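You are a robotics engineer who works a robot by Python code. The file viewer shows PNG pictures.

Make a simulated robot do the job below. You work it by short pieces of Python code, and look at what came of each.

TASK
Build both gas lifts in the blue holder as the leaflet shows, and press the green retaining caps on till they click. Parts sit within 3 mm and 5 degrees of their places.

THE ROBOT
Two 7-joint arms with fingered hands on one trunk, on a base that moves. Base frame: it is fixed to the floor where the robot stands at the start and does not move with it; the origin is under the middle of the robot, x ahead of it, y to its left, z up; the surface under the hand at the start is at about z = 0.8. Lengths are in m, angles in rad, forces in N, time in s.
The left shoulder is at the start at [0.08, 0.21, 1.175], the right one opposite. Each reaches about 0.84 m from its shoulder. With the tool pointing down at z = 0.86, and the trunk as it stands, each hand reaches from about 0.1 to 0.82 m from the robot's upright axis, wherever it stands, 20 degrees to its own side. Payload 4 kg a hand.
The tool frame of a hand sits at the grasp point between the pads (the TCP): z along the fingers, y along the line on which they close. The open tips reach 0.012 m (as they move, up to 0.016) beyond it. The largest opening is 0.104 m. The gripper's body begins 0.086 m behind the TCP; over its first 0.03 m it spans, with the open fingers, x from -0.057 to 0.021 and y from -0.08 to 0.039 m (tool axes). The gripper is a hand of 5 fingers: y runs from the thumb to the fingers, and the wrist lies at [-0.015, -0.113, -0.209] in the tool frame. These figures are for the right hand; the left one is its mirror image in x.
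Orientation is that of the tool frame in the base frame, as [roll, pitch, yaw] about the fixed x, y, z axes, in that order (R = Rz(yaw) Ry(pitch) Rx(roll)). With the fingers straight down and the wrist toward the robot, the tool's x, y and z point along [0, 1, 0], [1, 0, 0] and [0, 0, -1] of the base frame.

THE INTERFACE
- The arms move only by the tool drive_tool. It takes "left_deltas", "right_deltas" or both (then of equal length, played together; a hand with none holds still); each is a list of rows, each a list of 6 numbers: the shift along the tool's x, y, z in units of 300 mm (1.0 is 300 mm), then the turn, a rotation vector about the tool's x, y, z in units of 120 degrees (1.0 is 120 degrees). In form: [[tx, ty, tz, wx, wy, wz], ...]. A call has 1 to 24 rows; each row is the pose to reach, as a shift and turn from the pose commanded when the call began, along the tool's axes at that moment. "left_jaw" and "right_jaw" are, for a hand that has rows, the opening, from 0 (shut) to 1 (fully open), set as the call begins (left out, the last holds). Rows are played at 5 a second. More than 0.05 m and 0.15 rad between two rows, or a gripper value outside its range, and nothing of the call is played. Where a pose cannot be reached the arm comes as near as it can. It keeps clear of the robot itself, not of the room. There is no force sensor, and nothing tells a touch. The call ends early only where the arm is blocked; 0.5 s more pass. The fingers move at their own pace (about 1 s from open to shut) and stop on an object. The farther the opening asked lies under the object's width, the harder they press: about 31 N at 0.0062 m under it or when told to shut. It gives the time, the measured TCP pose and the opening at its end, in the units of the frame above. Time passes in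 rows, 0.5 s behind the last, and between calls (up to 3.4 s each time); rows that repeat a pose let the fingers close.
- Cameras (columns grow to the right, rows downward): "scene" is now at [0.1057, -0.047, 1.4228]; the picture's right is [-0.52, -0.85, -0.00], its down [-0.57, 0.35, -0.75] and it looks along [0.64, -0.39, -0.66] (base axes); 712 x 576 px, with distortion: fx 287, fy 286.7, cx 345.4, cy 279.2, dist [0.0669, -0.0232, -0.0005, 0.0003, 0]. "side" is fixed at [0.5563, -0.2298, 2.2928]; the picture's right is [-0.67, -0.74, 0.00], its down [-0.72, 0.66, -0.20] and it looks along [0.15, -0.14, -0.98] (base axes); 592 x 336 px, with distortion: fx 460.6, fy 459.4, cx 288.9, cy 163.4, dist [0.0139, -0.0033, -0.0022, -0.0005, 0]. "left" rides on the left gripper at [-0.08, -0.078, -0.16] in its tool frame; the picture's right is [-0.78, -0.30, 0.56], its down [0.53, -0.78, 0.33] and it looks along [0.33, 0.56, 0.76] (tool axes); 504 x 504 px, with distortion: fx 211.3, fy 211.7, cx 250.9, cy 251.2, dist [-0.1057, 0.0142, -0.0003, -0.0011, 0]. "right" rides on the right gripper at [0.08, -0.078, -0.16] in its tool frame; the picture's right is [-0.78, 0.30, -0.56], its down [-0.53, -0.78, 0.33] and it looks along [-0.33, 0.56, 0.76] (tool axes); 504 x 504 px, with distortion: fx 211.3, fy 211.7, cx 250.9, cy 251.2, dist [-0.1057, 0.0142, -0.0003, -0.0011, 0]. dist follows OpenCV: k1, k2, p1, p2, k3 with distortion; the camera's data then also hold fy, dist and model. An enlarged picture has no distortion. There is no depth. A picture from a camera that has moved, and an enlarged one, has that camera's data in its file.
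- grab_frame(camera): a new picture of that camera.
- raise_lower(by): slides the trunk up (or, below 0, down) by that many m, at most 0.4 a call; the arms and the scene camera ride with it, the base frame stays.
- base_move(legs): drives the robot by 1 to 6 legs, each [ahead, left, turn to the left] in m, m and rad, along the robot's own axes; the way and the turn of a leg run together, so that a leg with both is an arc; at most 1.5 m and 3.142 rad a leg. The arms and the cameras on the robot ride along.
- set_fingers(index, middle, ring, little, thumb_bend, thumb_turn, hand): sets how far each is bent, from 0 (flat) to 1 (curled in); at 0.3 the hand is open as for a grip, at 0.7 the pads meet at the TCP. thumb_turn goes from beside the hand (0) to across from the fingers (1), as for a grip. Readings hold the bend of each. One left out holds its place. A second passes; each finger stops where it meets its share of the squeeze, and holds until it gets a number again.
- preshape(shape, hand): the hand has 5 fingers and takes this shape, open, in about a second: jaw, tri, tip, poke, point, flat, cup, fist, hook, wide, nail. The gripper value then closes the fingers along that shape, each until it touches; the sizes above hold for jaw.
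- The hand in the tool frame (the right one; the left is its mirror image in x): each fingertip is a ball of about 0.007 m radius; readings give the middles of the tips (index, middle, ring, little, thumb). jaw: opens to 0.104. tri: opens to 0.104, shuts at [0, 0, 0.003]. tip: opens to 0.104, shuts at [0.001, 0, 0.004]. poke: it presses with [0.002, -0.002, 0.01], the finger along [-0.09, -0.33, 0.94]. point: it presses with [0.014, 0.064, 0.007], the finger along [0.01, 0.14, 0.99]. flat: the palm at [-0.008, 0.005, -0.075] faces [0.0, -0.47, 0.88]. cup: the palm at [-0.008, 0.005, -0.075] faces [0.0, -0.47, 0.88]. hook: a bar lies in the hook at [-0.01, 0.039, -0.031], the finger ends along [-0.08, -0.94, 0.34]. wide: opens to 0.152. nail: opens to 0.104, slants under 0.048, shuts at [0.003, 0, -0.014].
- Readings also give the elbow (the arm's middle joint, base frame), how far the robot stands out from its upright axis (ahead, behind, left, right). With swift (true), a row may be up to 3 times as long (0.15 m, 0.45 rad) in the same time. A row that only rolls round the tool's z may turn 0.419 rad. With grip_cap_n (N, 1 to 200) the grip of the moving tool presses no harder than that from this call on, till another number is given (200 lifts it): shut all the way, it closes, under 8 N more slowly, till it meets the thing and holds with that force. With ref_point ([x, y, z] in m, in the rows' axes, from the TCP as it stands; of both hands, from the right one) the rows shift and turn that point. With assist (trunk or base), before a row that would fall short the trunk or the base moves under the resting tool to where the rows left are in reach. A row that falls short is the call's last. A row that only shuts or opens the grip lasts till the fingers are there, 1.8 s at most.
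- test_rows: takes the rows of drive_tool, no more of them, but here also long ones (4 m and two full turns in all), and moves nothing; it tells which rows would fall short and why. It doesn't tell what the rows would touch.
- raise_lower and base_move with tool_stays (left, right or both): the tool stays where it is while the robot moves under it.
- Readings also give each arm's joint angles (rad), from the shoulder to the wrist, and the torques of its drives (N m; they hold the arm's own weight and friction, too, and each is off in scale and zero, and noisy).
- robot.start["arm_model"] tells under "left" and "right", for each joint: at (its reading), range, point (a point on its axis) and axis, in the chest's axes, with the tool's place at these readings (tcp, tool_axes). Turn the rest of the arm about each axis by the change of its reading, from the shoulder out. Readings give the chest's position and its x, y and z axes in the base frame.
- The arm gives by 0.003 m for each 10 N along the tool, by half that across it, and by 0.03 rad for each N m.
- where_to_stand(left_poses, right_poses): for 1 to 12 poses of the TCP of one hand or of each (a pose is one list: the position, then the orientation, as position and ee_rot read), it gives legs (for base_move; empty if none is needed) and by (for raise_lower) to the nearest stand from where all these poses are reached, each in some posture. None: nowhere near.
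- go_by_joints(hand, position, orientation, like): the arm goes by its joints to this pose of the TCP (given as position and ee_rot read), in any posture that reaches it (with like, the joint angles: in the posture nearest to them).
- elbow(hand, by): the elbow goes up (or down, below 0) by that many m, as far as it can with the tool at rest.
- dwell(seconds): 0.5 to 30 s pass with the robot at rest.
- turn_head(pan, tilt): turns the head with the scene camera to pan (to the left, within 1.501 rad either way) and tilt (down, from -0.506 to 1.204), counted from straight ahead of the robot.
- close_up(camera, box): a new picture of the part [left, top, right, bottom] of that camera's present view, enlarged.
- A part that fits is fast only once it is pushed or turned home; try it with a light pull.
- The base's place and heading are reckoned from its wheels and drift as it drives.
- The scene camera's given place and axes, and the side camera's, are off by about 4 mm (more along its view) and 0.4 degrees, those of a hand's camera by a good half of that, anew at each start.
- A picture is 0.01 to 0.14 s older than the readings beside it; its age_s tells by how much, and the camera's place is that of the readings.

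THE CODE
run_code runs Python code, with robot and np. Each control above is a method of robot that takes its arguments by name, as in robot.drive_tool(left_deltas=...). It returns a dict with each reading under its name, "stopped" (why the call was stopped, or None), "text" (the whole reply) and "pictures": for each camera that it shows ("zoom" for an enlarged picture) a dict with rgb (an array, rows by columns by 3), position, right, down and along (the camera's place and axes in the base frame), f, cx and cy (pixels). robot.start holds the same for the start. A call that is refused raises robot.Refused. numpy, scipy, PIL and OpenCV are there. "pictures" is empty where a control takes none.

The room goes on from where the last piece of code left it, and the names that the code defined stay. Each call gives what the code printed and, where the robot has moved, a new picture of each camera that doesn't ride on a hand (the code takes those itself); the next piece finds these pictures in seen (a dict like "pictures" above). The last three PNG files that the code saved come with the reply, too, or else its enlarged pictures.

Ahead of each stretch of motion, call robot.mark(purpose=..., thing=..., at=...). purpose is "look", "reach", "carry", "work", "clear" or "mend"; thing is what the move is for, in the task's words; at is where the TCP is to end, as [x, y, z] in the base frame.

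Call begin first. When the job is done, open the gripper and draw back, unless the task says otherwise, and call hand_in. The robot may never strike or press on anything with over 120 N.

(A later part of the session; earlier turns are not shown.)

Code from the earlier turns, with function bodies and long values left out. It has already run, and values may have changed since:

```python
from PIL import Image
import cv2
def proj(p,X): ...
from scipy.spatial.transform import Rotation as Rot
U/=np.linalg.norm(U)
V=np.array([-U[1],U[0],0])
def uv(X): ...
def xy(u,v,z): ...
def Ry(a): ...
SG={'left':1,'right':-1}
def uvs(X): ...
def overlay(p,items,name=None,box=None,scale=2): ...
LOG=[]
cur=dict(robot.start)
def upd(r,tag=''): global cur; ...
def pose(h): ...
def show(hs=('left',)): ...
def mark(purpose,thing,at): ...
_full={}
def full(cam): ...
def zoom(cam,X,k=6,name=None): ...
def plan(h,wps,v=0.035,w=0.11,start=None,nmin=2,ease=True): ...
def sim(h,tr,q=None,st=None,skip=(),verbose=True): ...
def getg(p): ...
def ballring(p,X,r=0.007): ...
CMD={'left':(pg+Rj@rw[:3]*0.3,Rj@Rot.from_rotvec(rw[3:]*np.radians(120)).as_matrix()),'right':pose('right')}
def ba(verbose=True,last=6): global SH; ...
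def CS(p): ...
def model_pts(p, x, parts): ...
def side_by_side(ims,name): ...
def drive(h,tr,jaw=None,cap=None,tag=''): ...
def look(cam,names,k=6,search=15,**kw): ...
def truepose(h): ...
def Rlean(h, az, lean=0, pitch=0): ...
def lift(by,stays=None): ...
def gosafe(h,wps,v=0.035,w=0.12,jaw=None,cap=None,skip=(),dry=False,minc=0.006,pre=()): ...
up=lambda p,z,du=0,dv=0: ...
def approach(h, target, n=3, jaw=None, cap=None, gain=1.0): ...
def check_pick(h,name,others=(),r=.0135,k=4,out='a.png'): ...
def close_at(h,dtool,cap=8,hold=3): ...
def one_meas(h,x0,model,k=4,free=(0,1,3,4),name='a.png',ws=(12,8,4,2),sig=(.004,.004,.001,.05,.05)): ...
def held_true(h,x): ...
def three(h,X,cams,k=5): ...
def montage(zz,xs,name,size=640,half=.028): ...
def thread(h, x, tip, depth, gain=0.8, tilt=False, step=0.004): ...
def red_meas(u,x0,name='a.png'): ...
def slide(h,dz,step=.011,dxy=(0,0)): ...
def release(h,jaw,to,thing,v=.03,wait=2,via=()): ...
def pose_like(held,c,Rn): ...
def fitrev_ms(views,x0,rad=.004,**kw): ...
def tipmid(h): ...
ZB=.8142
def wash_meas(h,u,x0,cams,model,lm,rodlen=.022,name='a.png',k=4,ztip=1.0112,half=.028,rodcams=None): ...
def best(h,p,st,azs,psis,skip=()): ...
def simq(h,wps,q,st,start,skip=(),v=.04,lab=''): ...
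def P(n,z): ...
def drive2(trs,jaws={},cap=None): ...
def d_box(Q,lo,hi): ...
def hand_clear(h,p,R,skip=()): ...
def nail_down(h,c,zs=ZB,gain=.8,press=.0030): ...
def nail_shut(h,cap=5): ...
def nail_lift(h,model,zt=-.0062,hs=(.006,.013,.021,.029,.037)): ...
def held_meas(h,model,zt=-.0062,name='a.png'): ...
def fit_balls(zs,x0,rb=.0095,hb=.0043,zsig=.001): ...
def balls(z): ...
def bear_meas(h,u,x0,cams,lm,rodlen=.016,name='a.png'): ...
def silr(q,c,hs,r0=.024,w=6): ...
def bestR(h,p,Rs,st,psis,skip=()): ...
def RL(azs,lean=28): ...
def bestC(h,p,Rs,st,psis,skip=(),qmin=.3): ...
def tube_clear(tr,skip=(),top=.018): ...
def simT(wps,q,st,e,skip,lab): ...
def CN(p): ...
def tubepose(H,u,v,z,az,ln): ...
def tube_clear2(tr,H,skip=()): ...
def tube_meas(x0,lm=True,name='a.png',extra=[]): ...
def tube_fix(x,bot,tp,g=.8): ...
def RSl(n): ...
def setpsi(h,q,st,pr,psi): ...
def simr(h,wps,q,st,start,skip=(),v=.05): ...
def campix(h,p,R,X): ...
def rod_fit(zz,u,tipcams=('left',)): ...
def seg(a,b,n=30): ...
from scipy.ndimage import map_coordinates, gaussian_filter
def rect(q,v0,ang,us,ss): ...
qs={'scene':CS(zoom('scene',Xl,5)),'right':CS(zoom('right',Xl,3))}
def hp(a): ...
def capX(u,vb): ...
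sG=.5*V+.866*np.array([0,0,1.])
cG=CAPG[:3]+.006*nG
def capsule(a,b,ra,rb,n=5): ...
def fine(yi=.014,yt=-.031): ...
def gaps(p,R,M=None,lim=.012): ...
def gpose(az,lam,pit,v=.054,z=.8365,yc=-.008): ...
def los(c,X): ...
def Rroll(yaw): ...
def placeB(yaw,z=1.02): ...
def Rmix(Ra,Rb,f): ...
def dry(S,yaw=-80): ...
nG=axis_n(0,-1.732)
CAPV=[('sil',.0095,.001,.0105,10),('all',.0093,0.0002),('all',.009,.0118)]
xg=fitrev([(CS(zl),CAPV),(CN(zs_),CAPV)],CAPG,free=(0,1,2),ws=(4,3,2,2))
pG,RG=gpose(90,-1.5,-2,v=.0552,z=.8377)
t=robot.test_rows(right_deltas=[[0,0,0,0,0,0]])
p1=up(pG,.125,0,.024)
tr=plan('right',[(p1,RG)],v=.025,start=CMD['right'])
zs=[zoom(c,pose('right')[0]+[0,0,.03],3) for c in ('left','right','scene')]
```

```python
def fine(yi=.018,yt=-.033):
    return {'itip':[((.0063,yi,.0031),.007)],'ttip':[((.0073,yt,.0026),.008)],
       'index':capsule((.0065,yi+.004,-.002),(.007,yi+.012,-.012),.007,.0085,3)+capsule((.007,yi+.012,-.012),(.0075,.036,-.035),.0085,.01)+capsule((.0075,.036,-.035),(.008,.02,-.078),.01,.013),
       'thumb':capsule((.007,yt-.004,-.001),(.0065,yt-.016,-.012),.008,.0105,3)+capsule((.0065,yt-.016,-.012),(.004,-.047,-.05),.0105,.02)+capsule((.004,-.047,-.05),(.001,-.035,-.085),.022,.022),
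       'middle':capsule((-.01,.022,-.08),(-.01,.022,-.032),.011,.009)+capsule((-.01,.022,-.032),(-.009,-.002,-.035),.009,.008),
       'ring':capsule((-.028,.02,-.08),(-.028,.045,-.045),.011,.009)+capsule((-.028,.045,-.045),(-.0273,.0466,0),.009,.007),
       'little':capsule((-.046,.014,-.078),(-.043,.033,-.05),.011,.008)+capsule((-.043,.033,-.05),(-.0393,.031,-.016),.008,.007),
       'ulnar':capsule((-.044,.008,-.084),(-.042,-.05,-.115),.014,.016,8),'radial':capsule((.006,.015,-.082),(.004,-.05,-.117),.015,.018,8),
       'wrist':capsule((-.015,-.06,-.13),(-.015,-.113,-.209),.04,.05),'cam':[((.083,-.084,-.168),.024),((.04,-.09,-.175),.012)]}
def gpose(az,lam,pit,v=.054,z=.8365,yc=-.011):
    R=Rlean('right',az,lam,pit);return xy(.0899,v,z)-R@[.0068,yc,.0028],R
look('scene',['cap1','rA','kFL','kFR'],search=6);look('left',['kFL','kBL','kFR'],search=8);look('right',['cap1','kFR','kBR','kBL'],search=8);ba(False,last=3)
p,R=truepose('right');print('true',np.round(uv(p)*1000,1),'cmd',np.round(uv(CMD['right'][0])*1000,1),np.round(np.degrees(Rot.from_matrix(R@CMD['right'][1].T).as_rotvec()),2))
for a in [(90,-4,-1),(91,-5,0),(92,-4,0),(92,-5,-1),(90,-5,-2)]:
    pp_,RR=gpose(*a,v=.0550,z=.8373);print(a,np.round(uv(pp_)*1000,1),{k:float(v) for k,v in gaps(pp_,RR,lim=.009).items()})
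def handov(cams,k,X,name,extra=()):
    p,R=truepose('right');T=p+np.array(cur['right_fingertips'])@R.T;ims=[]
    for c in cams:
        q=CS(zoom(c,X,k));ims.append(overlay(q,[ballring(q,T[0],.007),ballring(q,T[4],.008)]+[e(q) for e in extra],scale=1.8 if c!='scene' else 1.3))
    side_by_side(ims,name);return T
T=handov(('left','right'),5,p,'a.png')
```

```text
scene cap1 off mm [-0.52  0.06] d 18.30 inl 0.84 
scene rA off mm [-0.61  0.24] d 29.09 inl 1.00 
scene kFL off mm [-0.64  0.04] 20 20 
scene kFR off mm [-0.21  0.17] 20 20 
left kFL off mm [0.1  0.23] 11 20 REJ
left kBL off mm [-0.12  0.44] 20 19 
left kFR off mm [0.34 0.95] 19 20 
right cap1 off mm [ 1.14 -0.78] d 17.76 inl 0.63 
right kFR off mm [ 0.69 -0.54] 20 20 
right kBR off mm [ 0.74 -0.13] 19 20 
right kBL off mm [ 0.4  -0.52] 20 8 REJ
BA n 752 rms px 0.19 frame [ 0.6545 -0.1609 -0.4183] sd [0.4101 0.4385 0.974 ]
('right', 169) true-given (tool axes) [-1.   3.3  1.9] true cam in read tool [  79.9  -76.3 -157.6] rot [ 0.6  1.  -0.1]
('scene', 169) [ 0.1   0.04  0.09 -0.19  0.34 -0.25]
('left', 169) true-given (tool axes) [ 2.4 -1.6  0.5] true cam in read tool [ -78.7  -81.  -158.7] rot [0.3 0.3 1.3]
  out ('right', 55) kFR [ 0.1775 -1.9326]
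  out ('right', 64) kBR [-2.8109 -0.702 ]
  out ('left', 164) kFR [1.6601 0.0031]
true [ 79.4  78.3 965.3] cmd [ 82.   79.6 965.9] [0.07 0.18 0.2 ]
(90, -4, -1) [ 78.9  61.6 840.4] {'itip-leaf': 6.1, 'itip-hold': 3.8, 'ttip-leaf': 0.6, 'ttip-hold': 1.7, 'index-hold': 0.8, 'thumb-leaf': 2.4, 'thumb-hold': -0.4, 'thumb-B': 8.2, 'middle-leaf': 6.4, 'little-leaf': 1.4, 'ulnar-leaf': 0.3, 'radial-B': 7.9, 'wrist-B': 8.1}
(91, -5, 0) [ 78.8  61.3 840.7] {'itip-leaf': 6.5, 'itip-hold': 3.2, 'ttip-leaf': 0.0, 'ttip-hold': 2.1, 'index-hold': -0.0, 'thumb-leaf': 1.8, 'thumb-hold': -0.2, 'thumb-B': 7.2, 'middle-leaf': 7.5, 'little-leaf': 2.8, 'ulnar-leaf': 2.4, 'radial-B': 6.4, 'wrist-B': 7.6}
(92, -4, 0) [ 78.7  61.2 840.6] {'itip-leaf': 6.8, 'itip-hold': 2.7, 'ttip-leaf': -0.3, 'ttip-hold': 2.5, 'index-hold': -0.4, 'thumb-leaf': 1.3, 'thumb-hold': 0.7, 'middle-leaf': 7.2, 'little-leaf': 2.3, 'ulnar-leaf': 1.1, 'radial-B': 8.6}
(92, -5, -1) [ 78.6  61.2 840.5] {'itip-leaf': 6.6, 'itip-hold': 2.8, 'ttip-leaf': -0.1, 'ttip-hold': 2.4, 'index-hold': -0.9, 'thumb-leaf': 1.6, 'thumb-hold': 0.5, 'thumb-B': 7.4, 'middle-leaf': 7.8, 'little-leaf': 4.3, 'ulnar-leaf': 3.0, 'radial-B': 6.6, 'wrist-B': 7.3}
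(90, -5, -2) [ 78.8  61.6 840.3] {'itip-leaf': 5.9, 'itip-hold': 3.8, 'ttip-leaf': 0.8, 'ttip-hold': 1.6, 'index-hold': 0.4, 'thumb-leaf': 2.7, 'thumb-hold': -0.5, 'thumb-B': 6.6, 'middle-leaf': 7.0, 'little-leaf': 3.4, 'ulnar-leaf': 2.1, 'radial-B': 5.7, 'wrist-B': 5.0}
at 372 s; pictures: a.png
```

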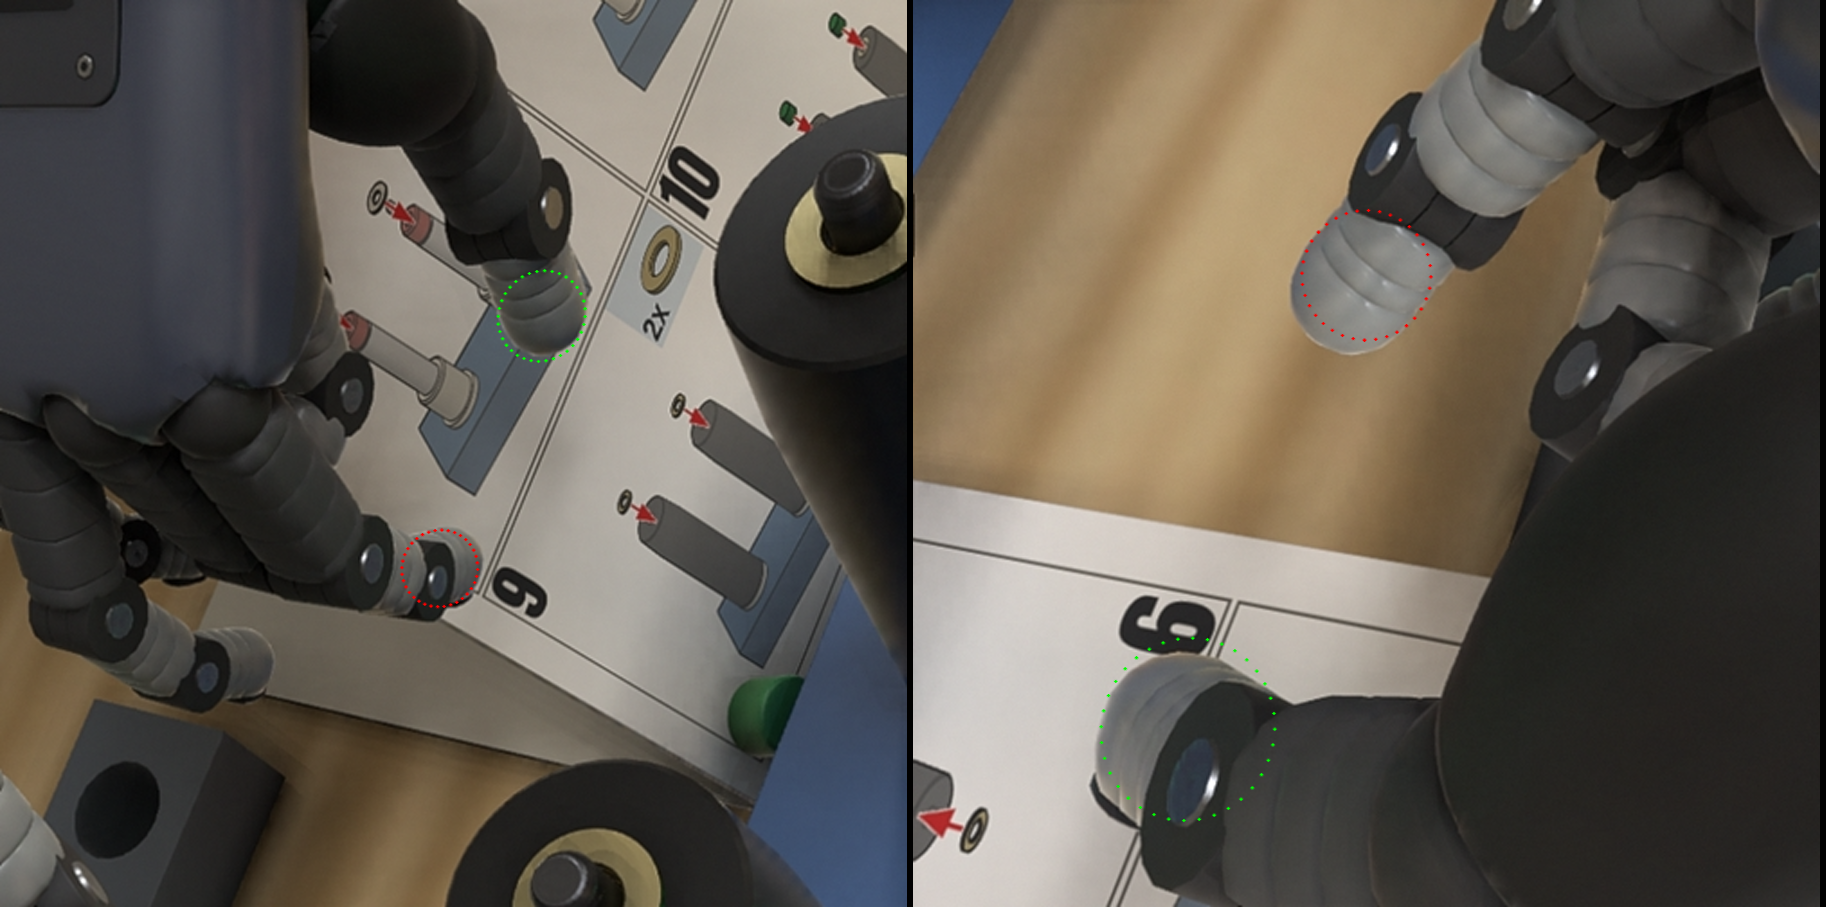

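```python
pG,RG=gpose(91,-5,-.5,v=.0550,z=.8373)
off=p-pose('right')[0];print('true-read',np.round(off*1000,1))
p2=up(pG,.024,0,.006)-off
tr=plan('right',[(up(p2,.03,0,.008),RG),(p2,RG)],v=.025,start=CMD['right']);sim('right',tr);print([min(gaps(p_+off,R_).values(),default=99) for p_,R_ in tr])
mark('mend','first green retaining cap',pG)
drive('right',tr,cap=15);show(('right',));print(cur['right_fingertips'],cur['right_bend'])
def locate_hand():
    look('scene',['cap1','kFL','kFR'],search=6);look('left',['kBL','kFR'],search=8);look('right',['cap1','kFR','kFL'],search=8);ba(False,last=0)
    p,R=truepose('right');print('true',np.round(uv(p)*1000,1),'goal',np.round(uv(pG)*1000,1),np.round(np.degrees(Rot.from_matrix(R@RG.T).as_rotvec()),2));return p,R
p,R=locate_hand()
T=handov(('left','right'),6,cG+[0,0,.015],'a.png',extra=[lambda q:model_pts(q,xg,CAPV)[0]]);print(np.round(uvs(T)*1000,1))
Image.fromarray(cv2.resize(full('right')['rgb'],None,fx=2,fy=2)).save('b.png')
```

```text
true-read [ 0.4 -0.4 -1.4]
rows 6 err 0.0000 lim 0.74 psi 51 q [-0.18  1.01 -1.05  0.78  1.31 -1.03 -1.01] {'leaf': -0.003, 'B': 0.007, 'A': 0.036}
[99, 99, 99, 99, np.float64(8.5), np.float64(6.9)]
  meas-cmd mm [ 0.8 -1.9 -1.3] rot mrad [-1.7  3.2  0. ]
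t 373.8 base uv [ 0.1961 -0.4556  1.2537] hd -4.8
right uv [ 79.3  64.9 864.7] az 91.0 tilt [0.58 4.87] w 0.0362 psi 50 elbow [ 0.4093 -0.1485  1.0823] q [-0.175, 0.997, -1.026, 0.799, 1.276, -1.044, -1.011]
[[0.0063, 0.0181, 0.0031], [-0.0092, -0.0036, -0.047], [-0.0273, 0.0594, 0.0], [-0.0396, 0.0401, -0.015], [0.0073, -0.0332, 0.0026]] [0.62, 0.93, 0.3, 0.48, 0.52, 0.97]
scene cap1 off mm [-0.52  0.05] d 18.33 inl 0.84 
scene kFL off mm [-0.6   0.14] 20 20 
scene kFR off mm [-0.27  0.19] 20 14 
left kBL off mm [0.03 0.49] 20 19 
left kFR off mm [0.3  0.91] 19 20 
right cap1 out of view
right kFR off mm [-0.78  0.47] 20 20 
right kFL off mm [-1.06  0.35] 20 20 
BA n 759 rms px 0.19 frame [ 0.6546 -0.1607 -0.4181] sd [0.3675 0.3793 0.9243]
  out ('right', 55) kFR [ 0.1888 -1.9446]
  out ('right', 64) kBR [-2.8076 -0.6764]
  out ('left', 164) kFR [ 1.6326 -0.0027]
true [ 78.8  64.5 864.7] goal [ 78.9  61.3 840.6] [-0.11  0.08  0.02]
[[ 60.9  58.2 860.9]
 [ 81.8  69.7 912.4]
 [ 18.9  90.7 866.4]
 [ 37.9 102.  882.7]
 [112.2  58.1 861.9]]
at 374 s; pictures: scene, side, a.png, b.png
```

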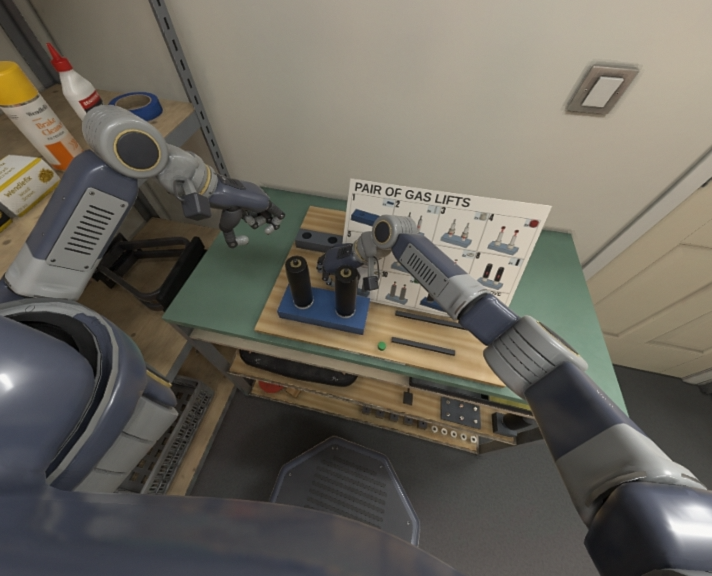

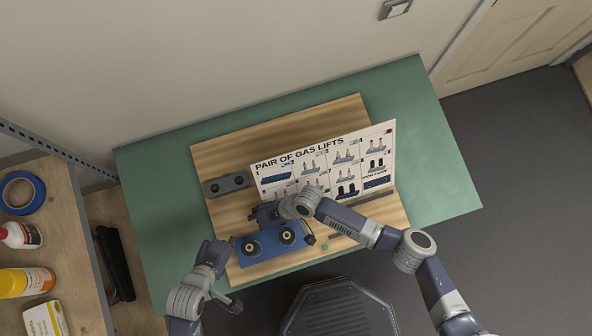

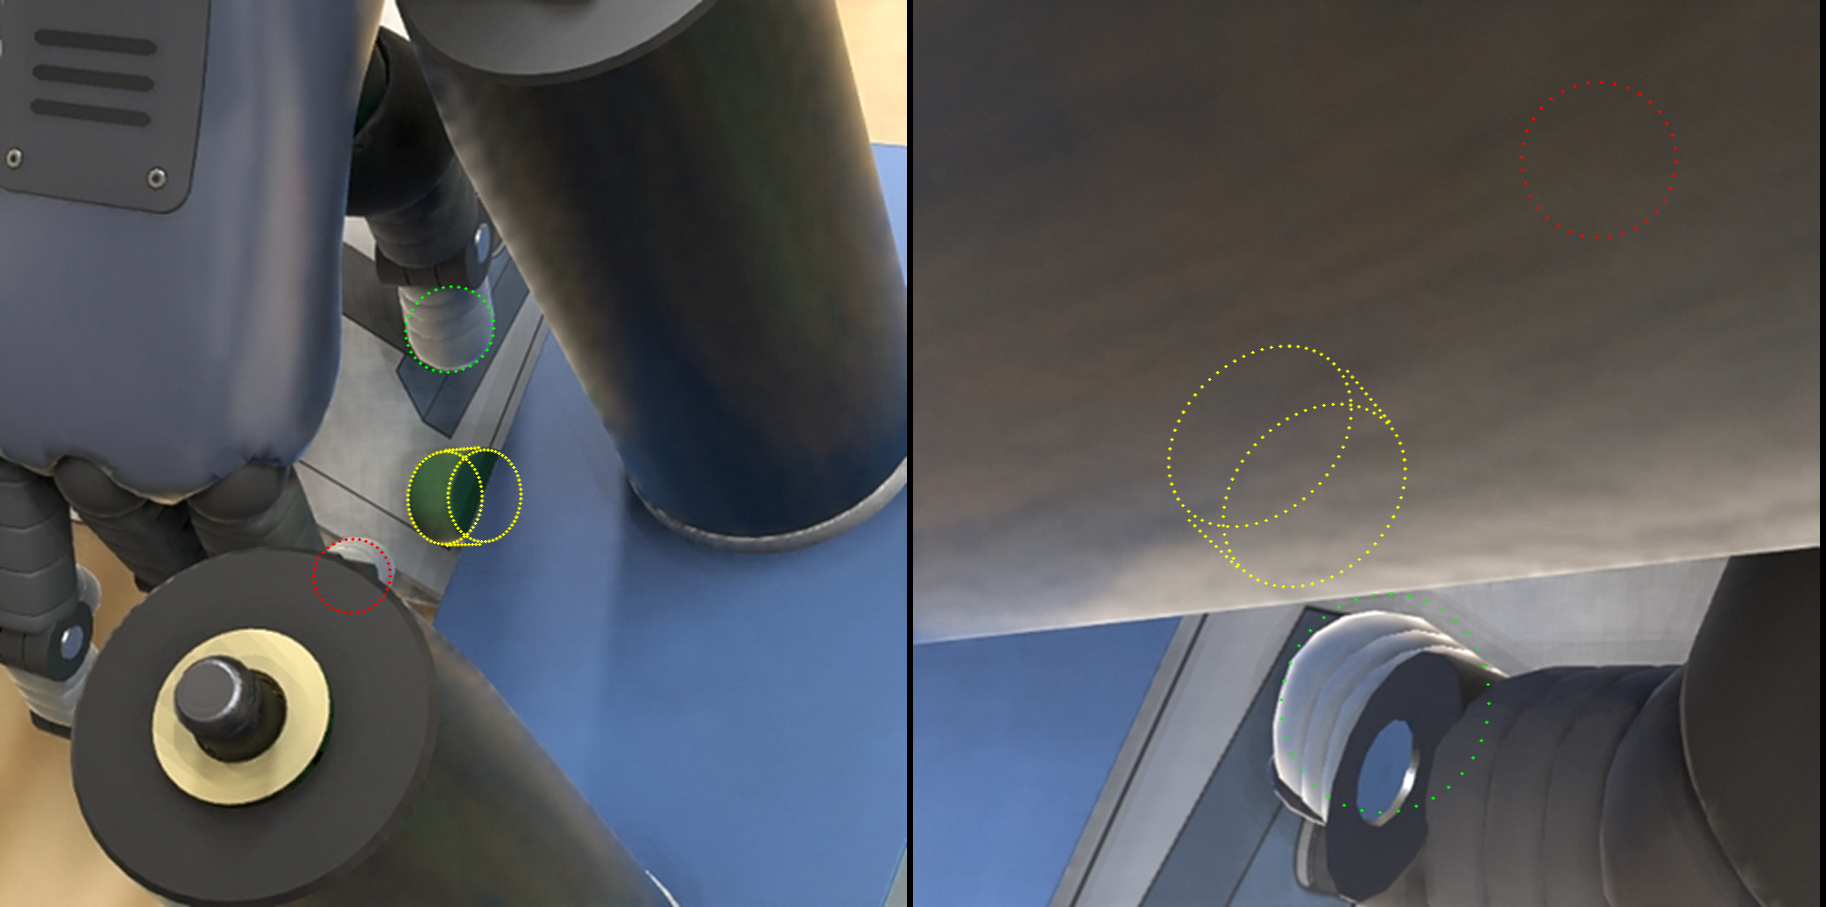

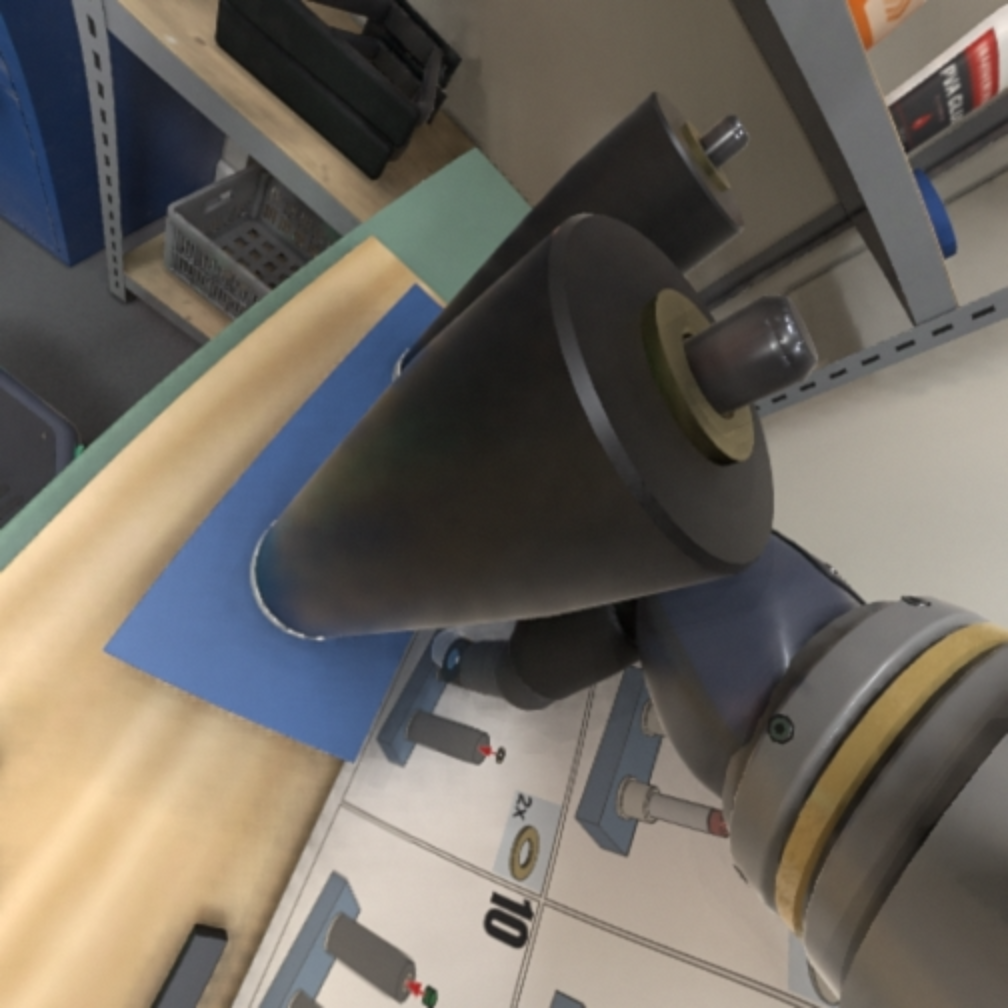

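```python
approach('right',pG+[0,0,.0005],n=4,gain=.85);print(cur['right_fingertips'],cur['right_bend'])
p,R=locate_hand()
T=handov(('left','right'),6,cG+[0,0,.005],'a.png',extra=[lambda q:model_pts(q,xg,CAPV)[0]]);print(np.round(uvs(T)*1000,1))
print({k:float(v) for k,v in gaps(p,R,lim=.009).items()})
for i in (0,4):d=T[i]-xg[:3];print('tip',i,'u',round(d@U*1000,1),'n',round(d@nG*1000,1),'s',round(d@sG*1000,1))
```

```text
shift [  0.1  -3.3 -23.6]
  meas-cmd mm [-0.4 -2.  -0.5] rot mrad [-3.6  4.  -2.2]
t 375.1 base uv [ 0.1962 -0.4557  1.2547] hd -4.8
right uv [ 78.3  62.  841.8] az 90.8 tilt [0.7  4.88] w 0.0362 psi 51 elbow [ 0.4035 -0.1531  1.0788] q [-0.19, 0.979, -1.052, 0.749, 1.306, -0.993, -1.051]
[[0.0063, 0.0181, 0.0031], [-0.0092, -0.0036, -0.047], [-0.0273, 0.0594, 0.0], [-0.0416, 0.0462, -0.015], [0.0082, -0.0343, 0.0035]] [0.62, 0.93, 0.3, 0.44, 0.53, 0.96]
scene cap1 off mm [-0.42  0.3 ] d 18.31 inl 0.86 
scene kFL off mm [-0.37  0.17] 20 20 
scene kFR off mm [-0.1   0.13] 20 17 
left kBL off mm [0.19 0.61] 20 20 
left kFR off mm [0.52 0.92] 19 20 
right cap1 out of view
right kFR no edges
right kFL off mm [-0.34  0.07] 20 20 
BA n 765 rms px 0.19 frame [ 0.6547 -0.1607 -0.418 ] sd [0.3416 0.3523 0.9069]
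  out ('right', 55) kFR [ 0.1898 -1.9469]
  out ('right', 64) kBR [-2.8041 -0.6615]
  out ('left', 164) kFR [ 1.6208 -0.0114]
true [ 77.7  62.7 841.3] goal [ 79.   61.2 840.6] [-0.17  0.01 -0.13]
[[ 59.8  56.4 837.5]
 [ 80.7  67.7 889. ]
 [ 17.9  89.  843.1]
 [ 30.8 102.1 859.4]
 [112.2  55.3 837.5]]
{'itip-leaf': 6.8, 'itip-hold': 4.6, 'ttip-leaf': -0.5, 'ttip-hold': 3.3, 'index-hold': 1.4, 'thumb-leaf': 1.3, 'thumb-hold': 1.3, 'thumb-B': 8.2, 'middle-leaf': 7.0, 'little-leaf': 3.3, 'ulnar-leaf': 2.0, 'radial-B': 7.5, 'wrist-B': 7.6}
tip 0 u -30.4 n 7.0 s 4.6
tip 4 u 22.0 n 8.0 s 4.1
at 375 s; pictures: scene, side, a.png
```

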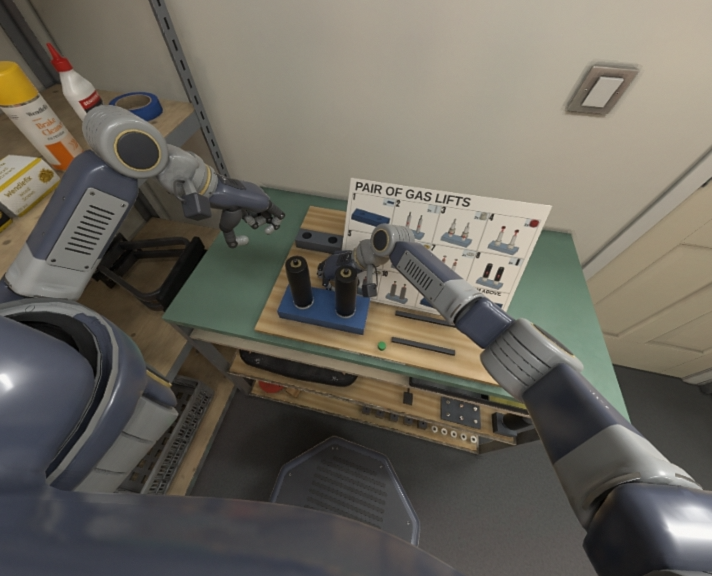

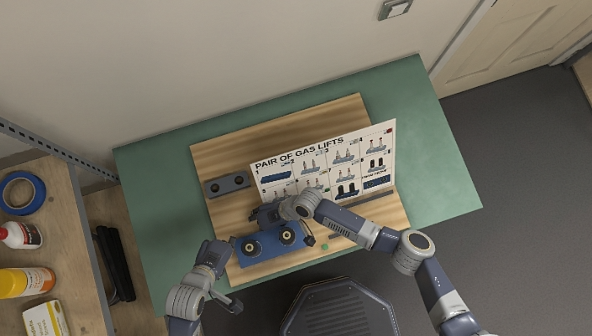

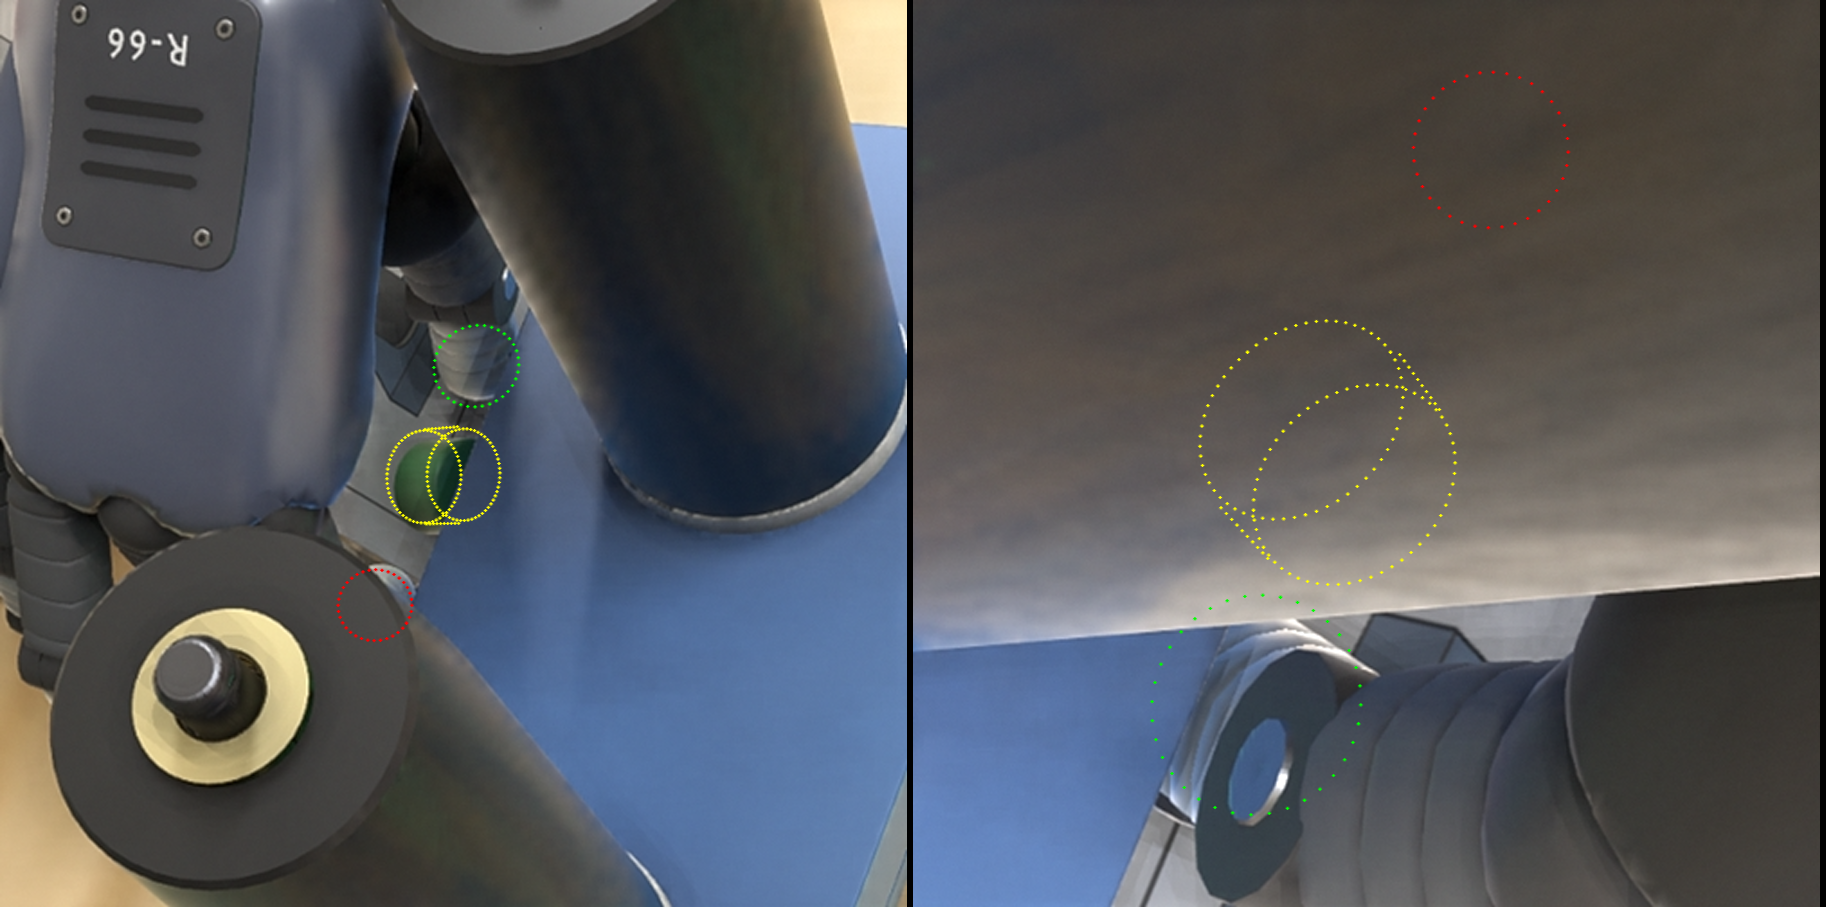

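```python
q_now=CS(zoom('scene',xy(.33,.075,.853),4))
z=robot.close_up(camera='side',box=[290,165,389,221])['pictures']['zoom'];z['cam']='side';z['stn']=0;z['shot']=('side',len(LOG));q_side=CN(z)
q_old=CN(dict(qs['scene'])) if False else None
def shift_img(a,b):
    a,b=hp(a),hp(b);m=cv2.matchTemplate(a.astype('f4'),b[15:-15,15:-15].astype('f4'),cv2.TM_CCOEFF_NORMED);i=np.unravel_index(m.argmax(),m.shape);return round(float(m.max()),2),'ds,du mm',(np.array(i)-15)*.3
# side camera is fixed: compare raw pictures with the one from before
zb=robot.close_up(camera='side',box=[226,195,325,251])['pictures']['zoom']
zc=robot.close_up(camera='side',box=[264,180,363,236])['pictures']['zoom']
a=np.asarray(zc['rgb'],float).mean(2);b=np.asarray(qs['side']['rgb'],float).mean(2)
side_by_side([np.asarray(qs['side']['rgb']),np.asarray(zc['rgb'])],'a.png')
for box in [(60,10,200,80),(330,10,560,90),(400,90,580,160)]:
    x0,y0,x1,y1=box;s,resp=cv2.phaseCorrelate(b[y0:y1,x0:x1],a[y0:y1,x0:x1],cv2.createHanningWindow((x1-x0,y1-y0),cv2.CV_64F));print(box,np.round(s,2),round(resp,2))
zl=zoom('left',cG,6);getg(zl);q=CS(zl);cc=proj(q,xg[:3])[0]
overlay(q,[model_pts(q,xg,CAPV)[0],seg((.06,.0448,.8492),(.12,.0448,.8492)),seg((.072,.0507,ZB),(.072,.0507+.03,ZB+.052))],'b.png',box=(cc[0]-100,cc[1]-110,cc[0]+100,cc[1]+100),scale=5);
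```

```text
(60, 10, 200, 80) [-1.05 -4.66] 0.81
(330, 10, 560, 90) [-1.16 -2.74] 0.96
(400, 90, 580, 160) [-1.22 -3.03] 0.72
at 375 s; pictures: a.png, b.png
```

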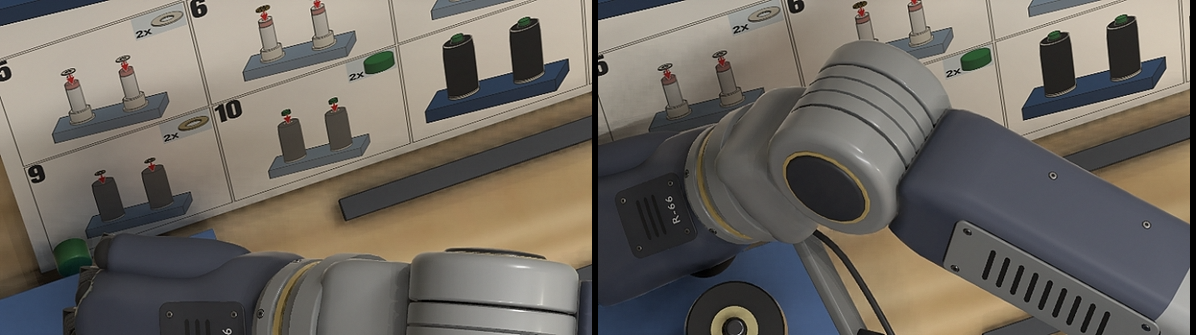

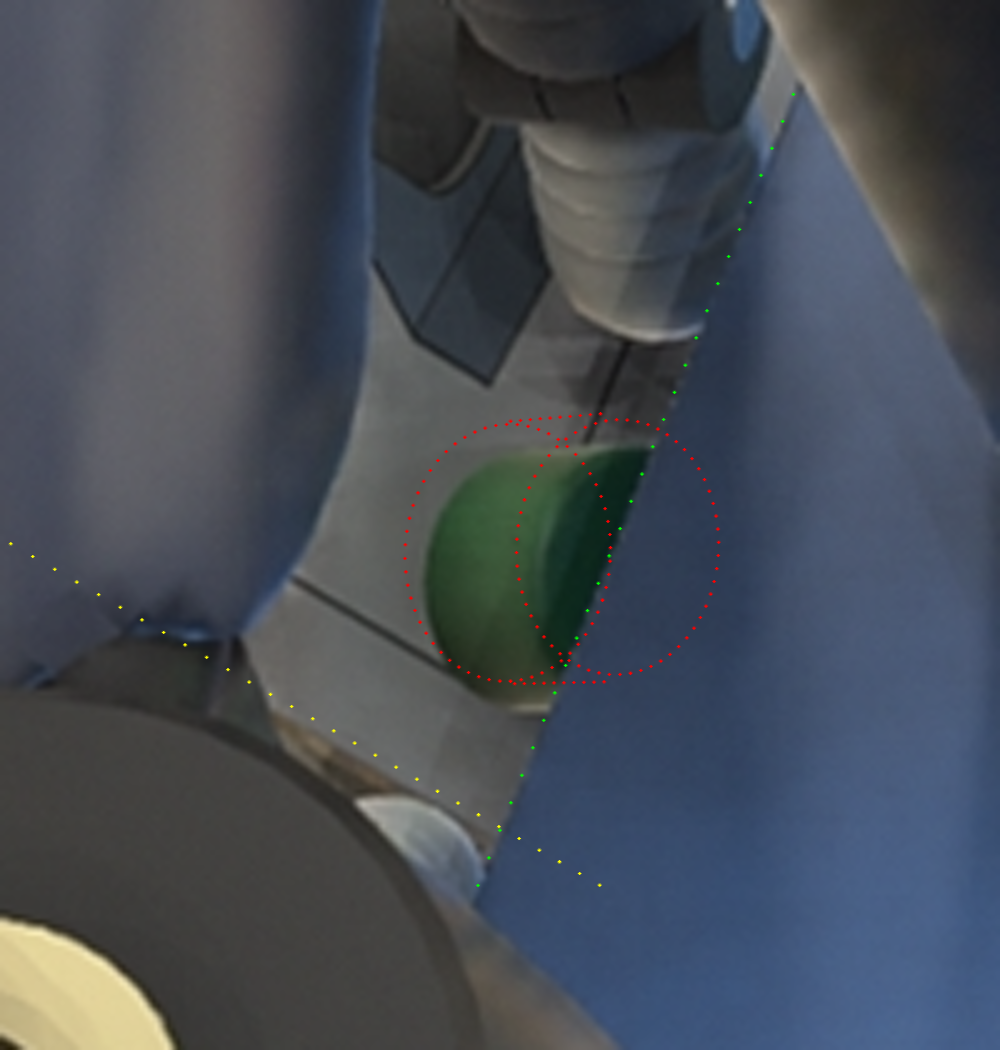

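```python
def fit_groove(x0,name='b.png',tilt=False):
    zl=zoom('left',cG,6);getg(zl);q=CS(zl)
    def mk(y):return np.r_[xy(y[0],y[3],y[1]),0,y[2]]
    y=np.array([uv(x0[:3])[0],x0[2],x0[4],.0603]);best=None
    parts=[('sil',.0095,.001,.0105,10),('far',.0093,0.0002),('near',.0093,0.0002),('all',.009,.0118)]
    # only points not hidden by the holder
    for du in np.arange(-.004,.0041,.0004):
        for dz in np.arange(-.009,.0021,.0004):
            xx=mk(y+[du,dz,0,0]);X,T_=model_pts(q,xx,[('sil',.0095,.001,.0105,10),('all',.0093,0.0002)])
            c=q['position'];Q=uvs(X);cu_=uv(c);t=(.0448-Q[:,1])/(cu_[1]-Q[:,1]);vis=Q[:,2]+t*(cu_[2]-Q[:,2])>.8505
            ctr=proj(q,xx[:3]+.006*nG)[0];px=proj(q,X);d=px-ctr;d/=np.linalg.norm(d,axis=1)[:,None]
            back=np.r_[np.ones(20,bool),((px[20:]-proj(q,xx[:3])[0])@(proj(q,xx[:3])[0]-ctr))>0]
            im=np.asarray(q['rgb'],float);G=im[...,1]-(im[...,0]+im[...,2])/2
            f=lambda P_:map_coordinates(G,[P_[:,1],P_[:,0]],order=1)
            m=vis&back;sc=(f(px-1.5*d)-f(px+1.5*d))[m].sum()
            if best is None or sc>best[0]:best=(sc,xx)
    xx=best[1];cc=proj(q,xx[:3])[0];p,R=truepose('right');T=p+np.array(cur['right_fingertips'])@R.T
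    overlay(q,[model_pts(q,xx,CAPV)[0],seg((.06,.0448,.8492),(.12,.0448,.8492)),ballring(q,T[0],.007),ballring(q,T[4],.008)],name,box=(cc[0]-100,cc[1]-110,cc[0]+100,cc[1]+100),scale=5)
    print('cap',np.round(uv(xx[:3])*1000,1))
    for i in (0,4):d=T[i]-xx[:3];print('tip',i,np.round(uv(T[i])*1000,1),'u',round(d@U*1000,1),'n',round(d@nG*1000,1),'s',round(d@sG*1000,1))
    return xx
xg2=fit_groove(xg)
```

```text
cap [ 90.2  60.3 824.6]
tip 0 [ 59.8  56.4 837.5] u -30.4 n 9.8 s 9.2
tip 4 [112.2  55.3 837.5] u 22.0 n 10.8 s 8.7
at 375 s; pictures: b.png
```

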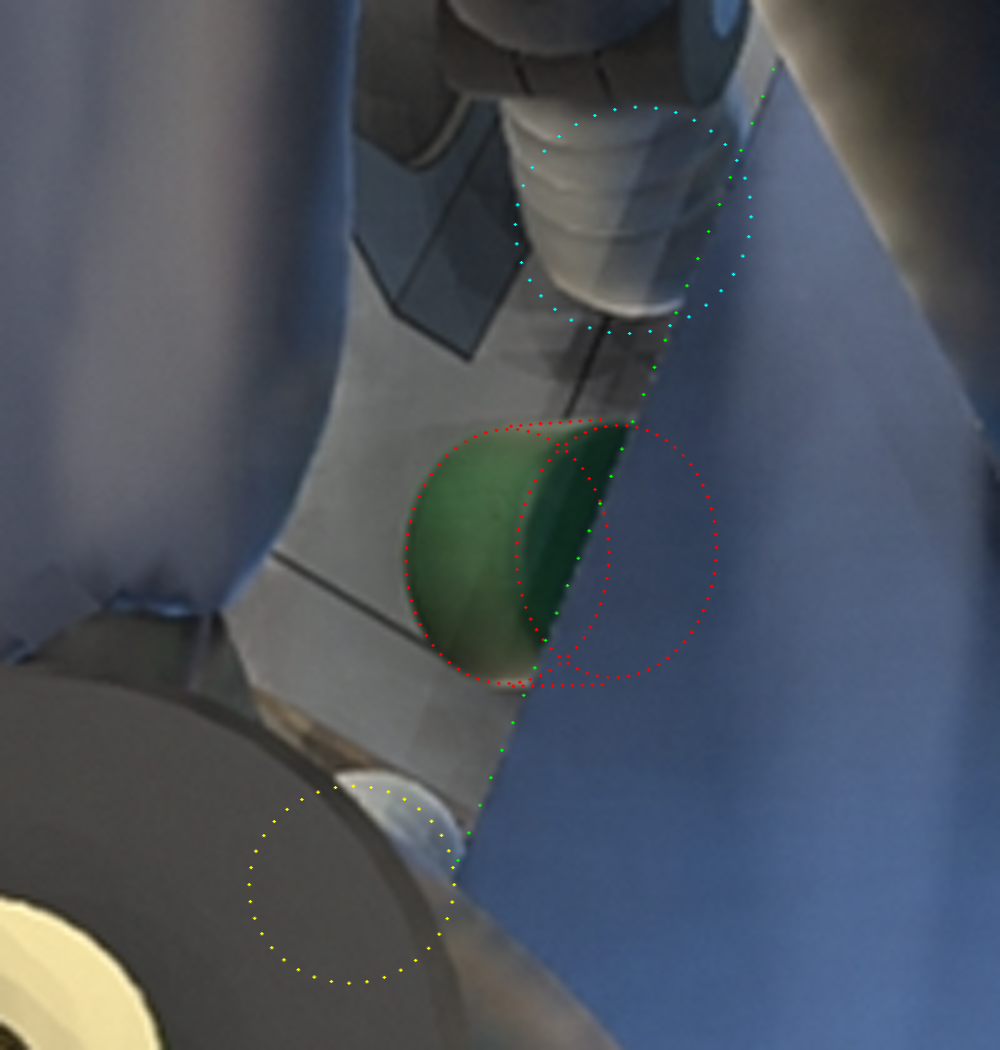

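```python
p,R=truepose('right')
for dz,du,dv in ((-.011,0,0),(-.011,.003,0),(-.011,.003,.0005)):
    print({k:float(v) for k,v in gaps(up(p,dz,du,dv),R,lim=.015).items()})
zs=[zoom('scene',xy(.13,0,1.0),6),zoom('left',xy(.12,0.02,1.0),4)]
z=robot.close_up(camera='side',box=[246,205,345,261])['pictures']['zoom']
side_by_side([zs[0]['rgb'],zs[1]['rgb'],z['rgb']],'a.png')
```

```text
{'itip-leaf': 5.2, 'itip-hold': 4.6, 'itip-board': 5.3, 'ttip-leaf': -6.0, 'ttip-hold': 3.3, 'ttip-board': 5.3, 'index-leaf': 9.7, 'index-hold': -0.4, 'index-board': 10.3, 'thumb-leaf': -4.2, 'thumb-hold': -1.8, 'thumb-board': 9.0, 'thumb-B': 8.2, 'middle-leaf': 1.6, 'ring-leaf': 15.0, 'ring-board': 11.0, 'little-leaf': -0.1, 'ulnar-leaf': -3.3, 'radial-B': 7.5, 'wrist-B': 7.6, 'cam-B': 13.2}
{'itip-leaf': 2.2, 'itip-hold': 4.6, 'itip-board': 5.3, 'ttip-leaf': -6.0, 'ttip-hold': 3.3, 'ttip-board': 5.3, 'index-leaf': 6.9, 'index-hold': -0.4, 'index-board': 10.3, 'thumb-leaf': -4.2, 'thumb-hold': -1.8, 'thumb-board': 9.0, 'thumb-B': 8.4, 'middle-leaf': 0.9, 'ring-leaf': 13.3, 'ring-board': 11.0, 'little-leaf': -2.6, 'ulnar-leaf': -4.0, 'radial-B': 7.5, 'wrist-B': 8.7}
{'itip-leaf': 2.2, 'itip-hold': 5.1, 'itip-board': 5.3, 'ttip-leaf': -6.5, 'ttip-hold': 3.8, 'ttip-board': 5.3, 'index-leaf': 6.7, 'index-hold': 0.1, 'index-board': 10.3, 'thumb-leaf': -4.7, 'thumb-hold': -1.3, 'thumb-board': 9.0, 'thumb-B': 8.9, 'middle-leaf': 0.5, 'ring-leaf': 13.0, 'ring-board': 11.0, 'little-leaf': -2.9, 'ulnar-leaf': -4.4, 'radial-B': 8.0, 'wrist-B': 9.2}
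at 375 s; pictures: a.png
```

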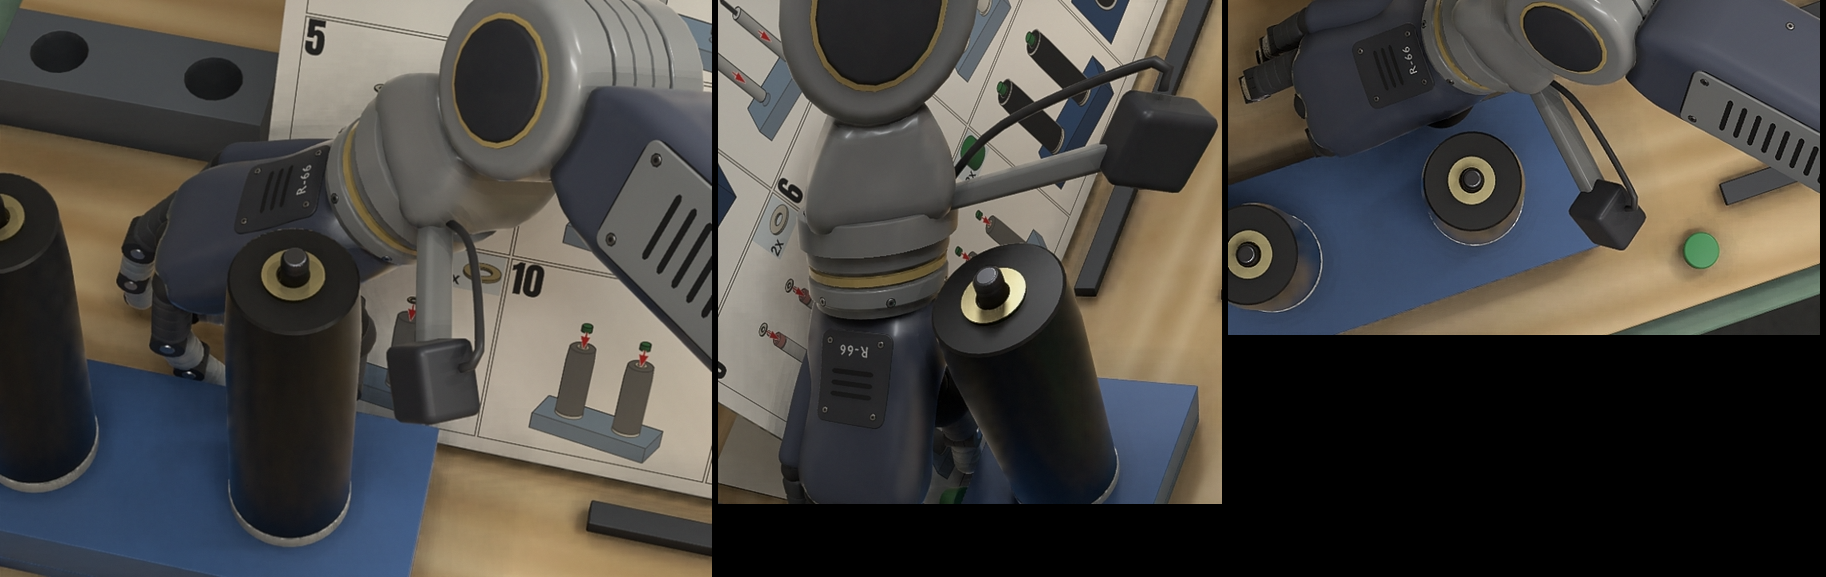

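```python
pc,Rc=CMD['right'];piv=pc+Rc@[.007,-.008,.003];tr=[]
for f in (.25,.5,.75,.92,1):
    Rn=Rc@Ry(np.radians(-.7*f)*(-SG['right']));tr.append((piv+f*(.0015*U+.0003*V-[0,0,.011])-Rn@[.007,-.008,.003],Rn))
drive('right',tr);show(('right',));print(cur['right_fingertips'],cur['right_bend'])
p,R=locate_hand()
xg3=fit_groove(xg2)
```

```text
meas-cmd mm [-1.  -1.8 -2. ] rot mrad [-2.6  3.8  6.8]
t 377.1 base uv [ 0.1962 -0.4558  1.2547] hd -4.8
right uv [ 79.3  62.4 829.4] az 91.3 tilt [0.59 5.56] w 0.0388 psi 50 elbow [ 0.4034 -0.153   1.0782] q [-0.197, 0.962, -1.047, 0.726, 1.306, -0.969, -1.086]
[[0.0048, 0.0177, 0.0037], [-0.0092, -0.0036, -0.047], [-0.0273, 0.0594, 0.0], [-0.0425, 0.0562, -0.019], [0.008, -0.0356, 0.0039]] [0.61, 0.93, 0.3, 0.31, 0.49, 0.96]
scene cap1 off mm [-0.38  0.24] d 18.34 inl 0.86 
scene kFL off mm [-0.32  0.04] 20 20 
scene kFR off mm [-0.05 -0.02] 20 12 
left kBL off mm [0.15 0.34] 20 19 
left kFR off mm [0.38 0.65] 19 20 
right cap1 out of view
right kFR off mm [ 0.49 -0.02] 20 20 
right kFL off mm [0.12 0.16] 20 20 
BA n 772 rms px 0.19 frame [ 0.6547 -0.1608 -0.4179] sd [0.3238 0.3288 0.8868]
  out ('right', 55) kFR [ 0.1828 -1.9384]
  out ('right', 64) kBR [-2.8046 -0.6603]
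  out ('left', 164) kFR [ 1.6246 -0.021 ]
true [ 78.9  63.  830.6] goal [ 79.   61.2 840.6] [-0.29 -0.48  0.31]
cap [ 94.2  60.3 816. ]
tip 0 [ 61.4  58.2 826.2] u -32.8 n 7.0 s 7.8
tip 4 [114.7  56.1 826.3] u 20.6 n 8.7 s 6.8
at 377 s; pictures: scene, side, b.png
```

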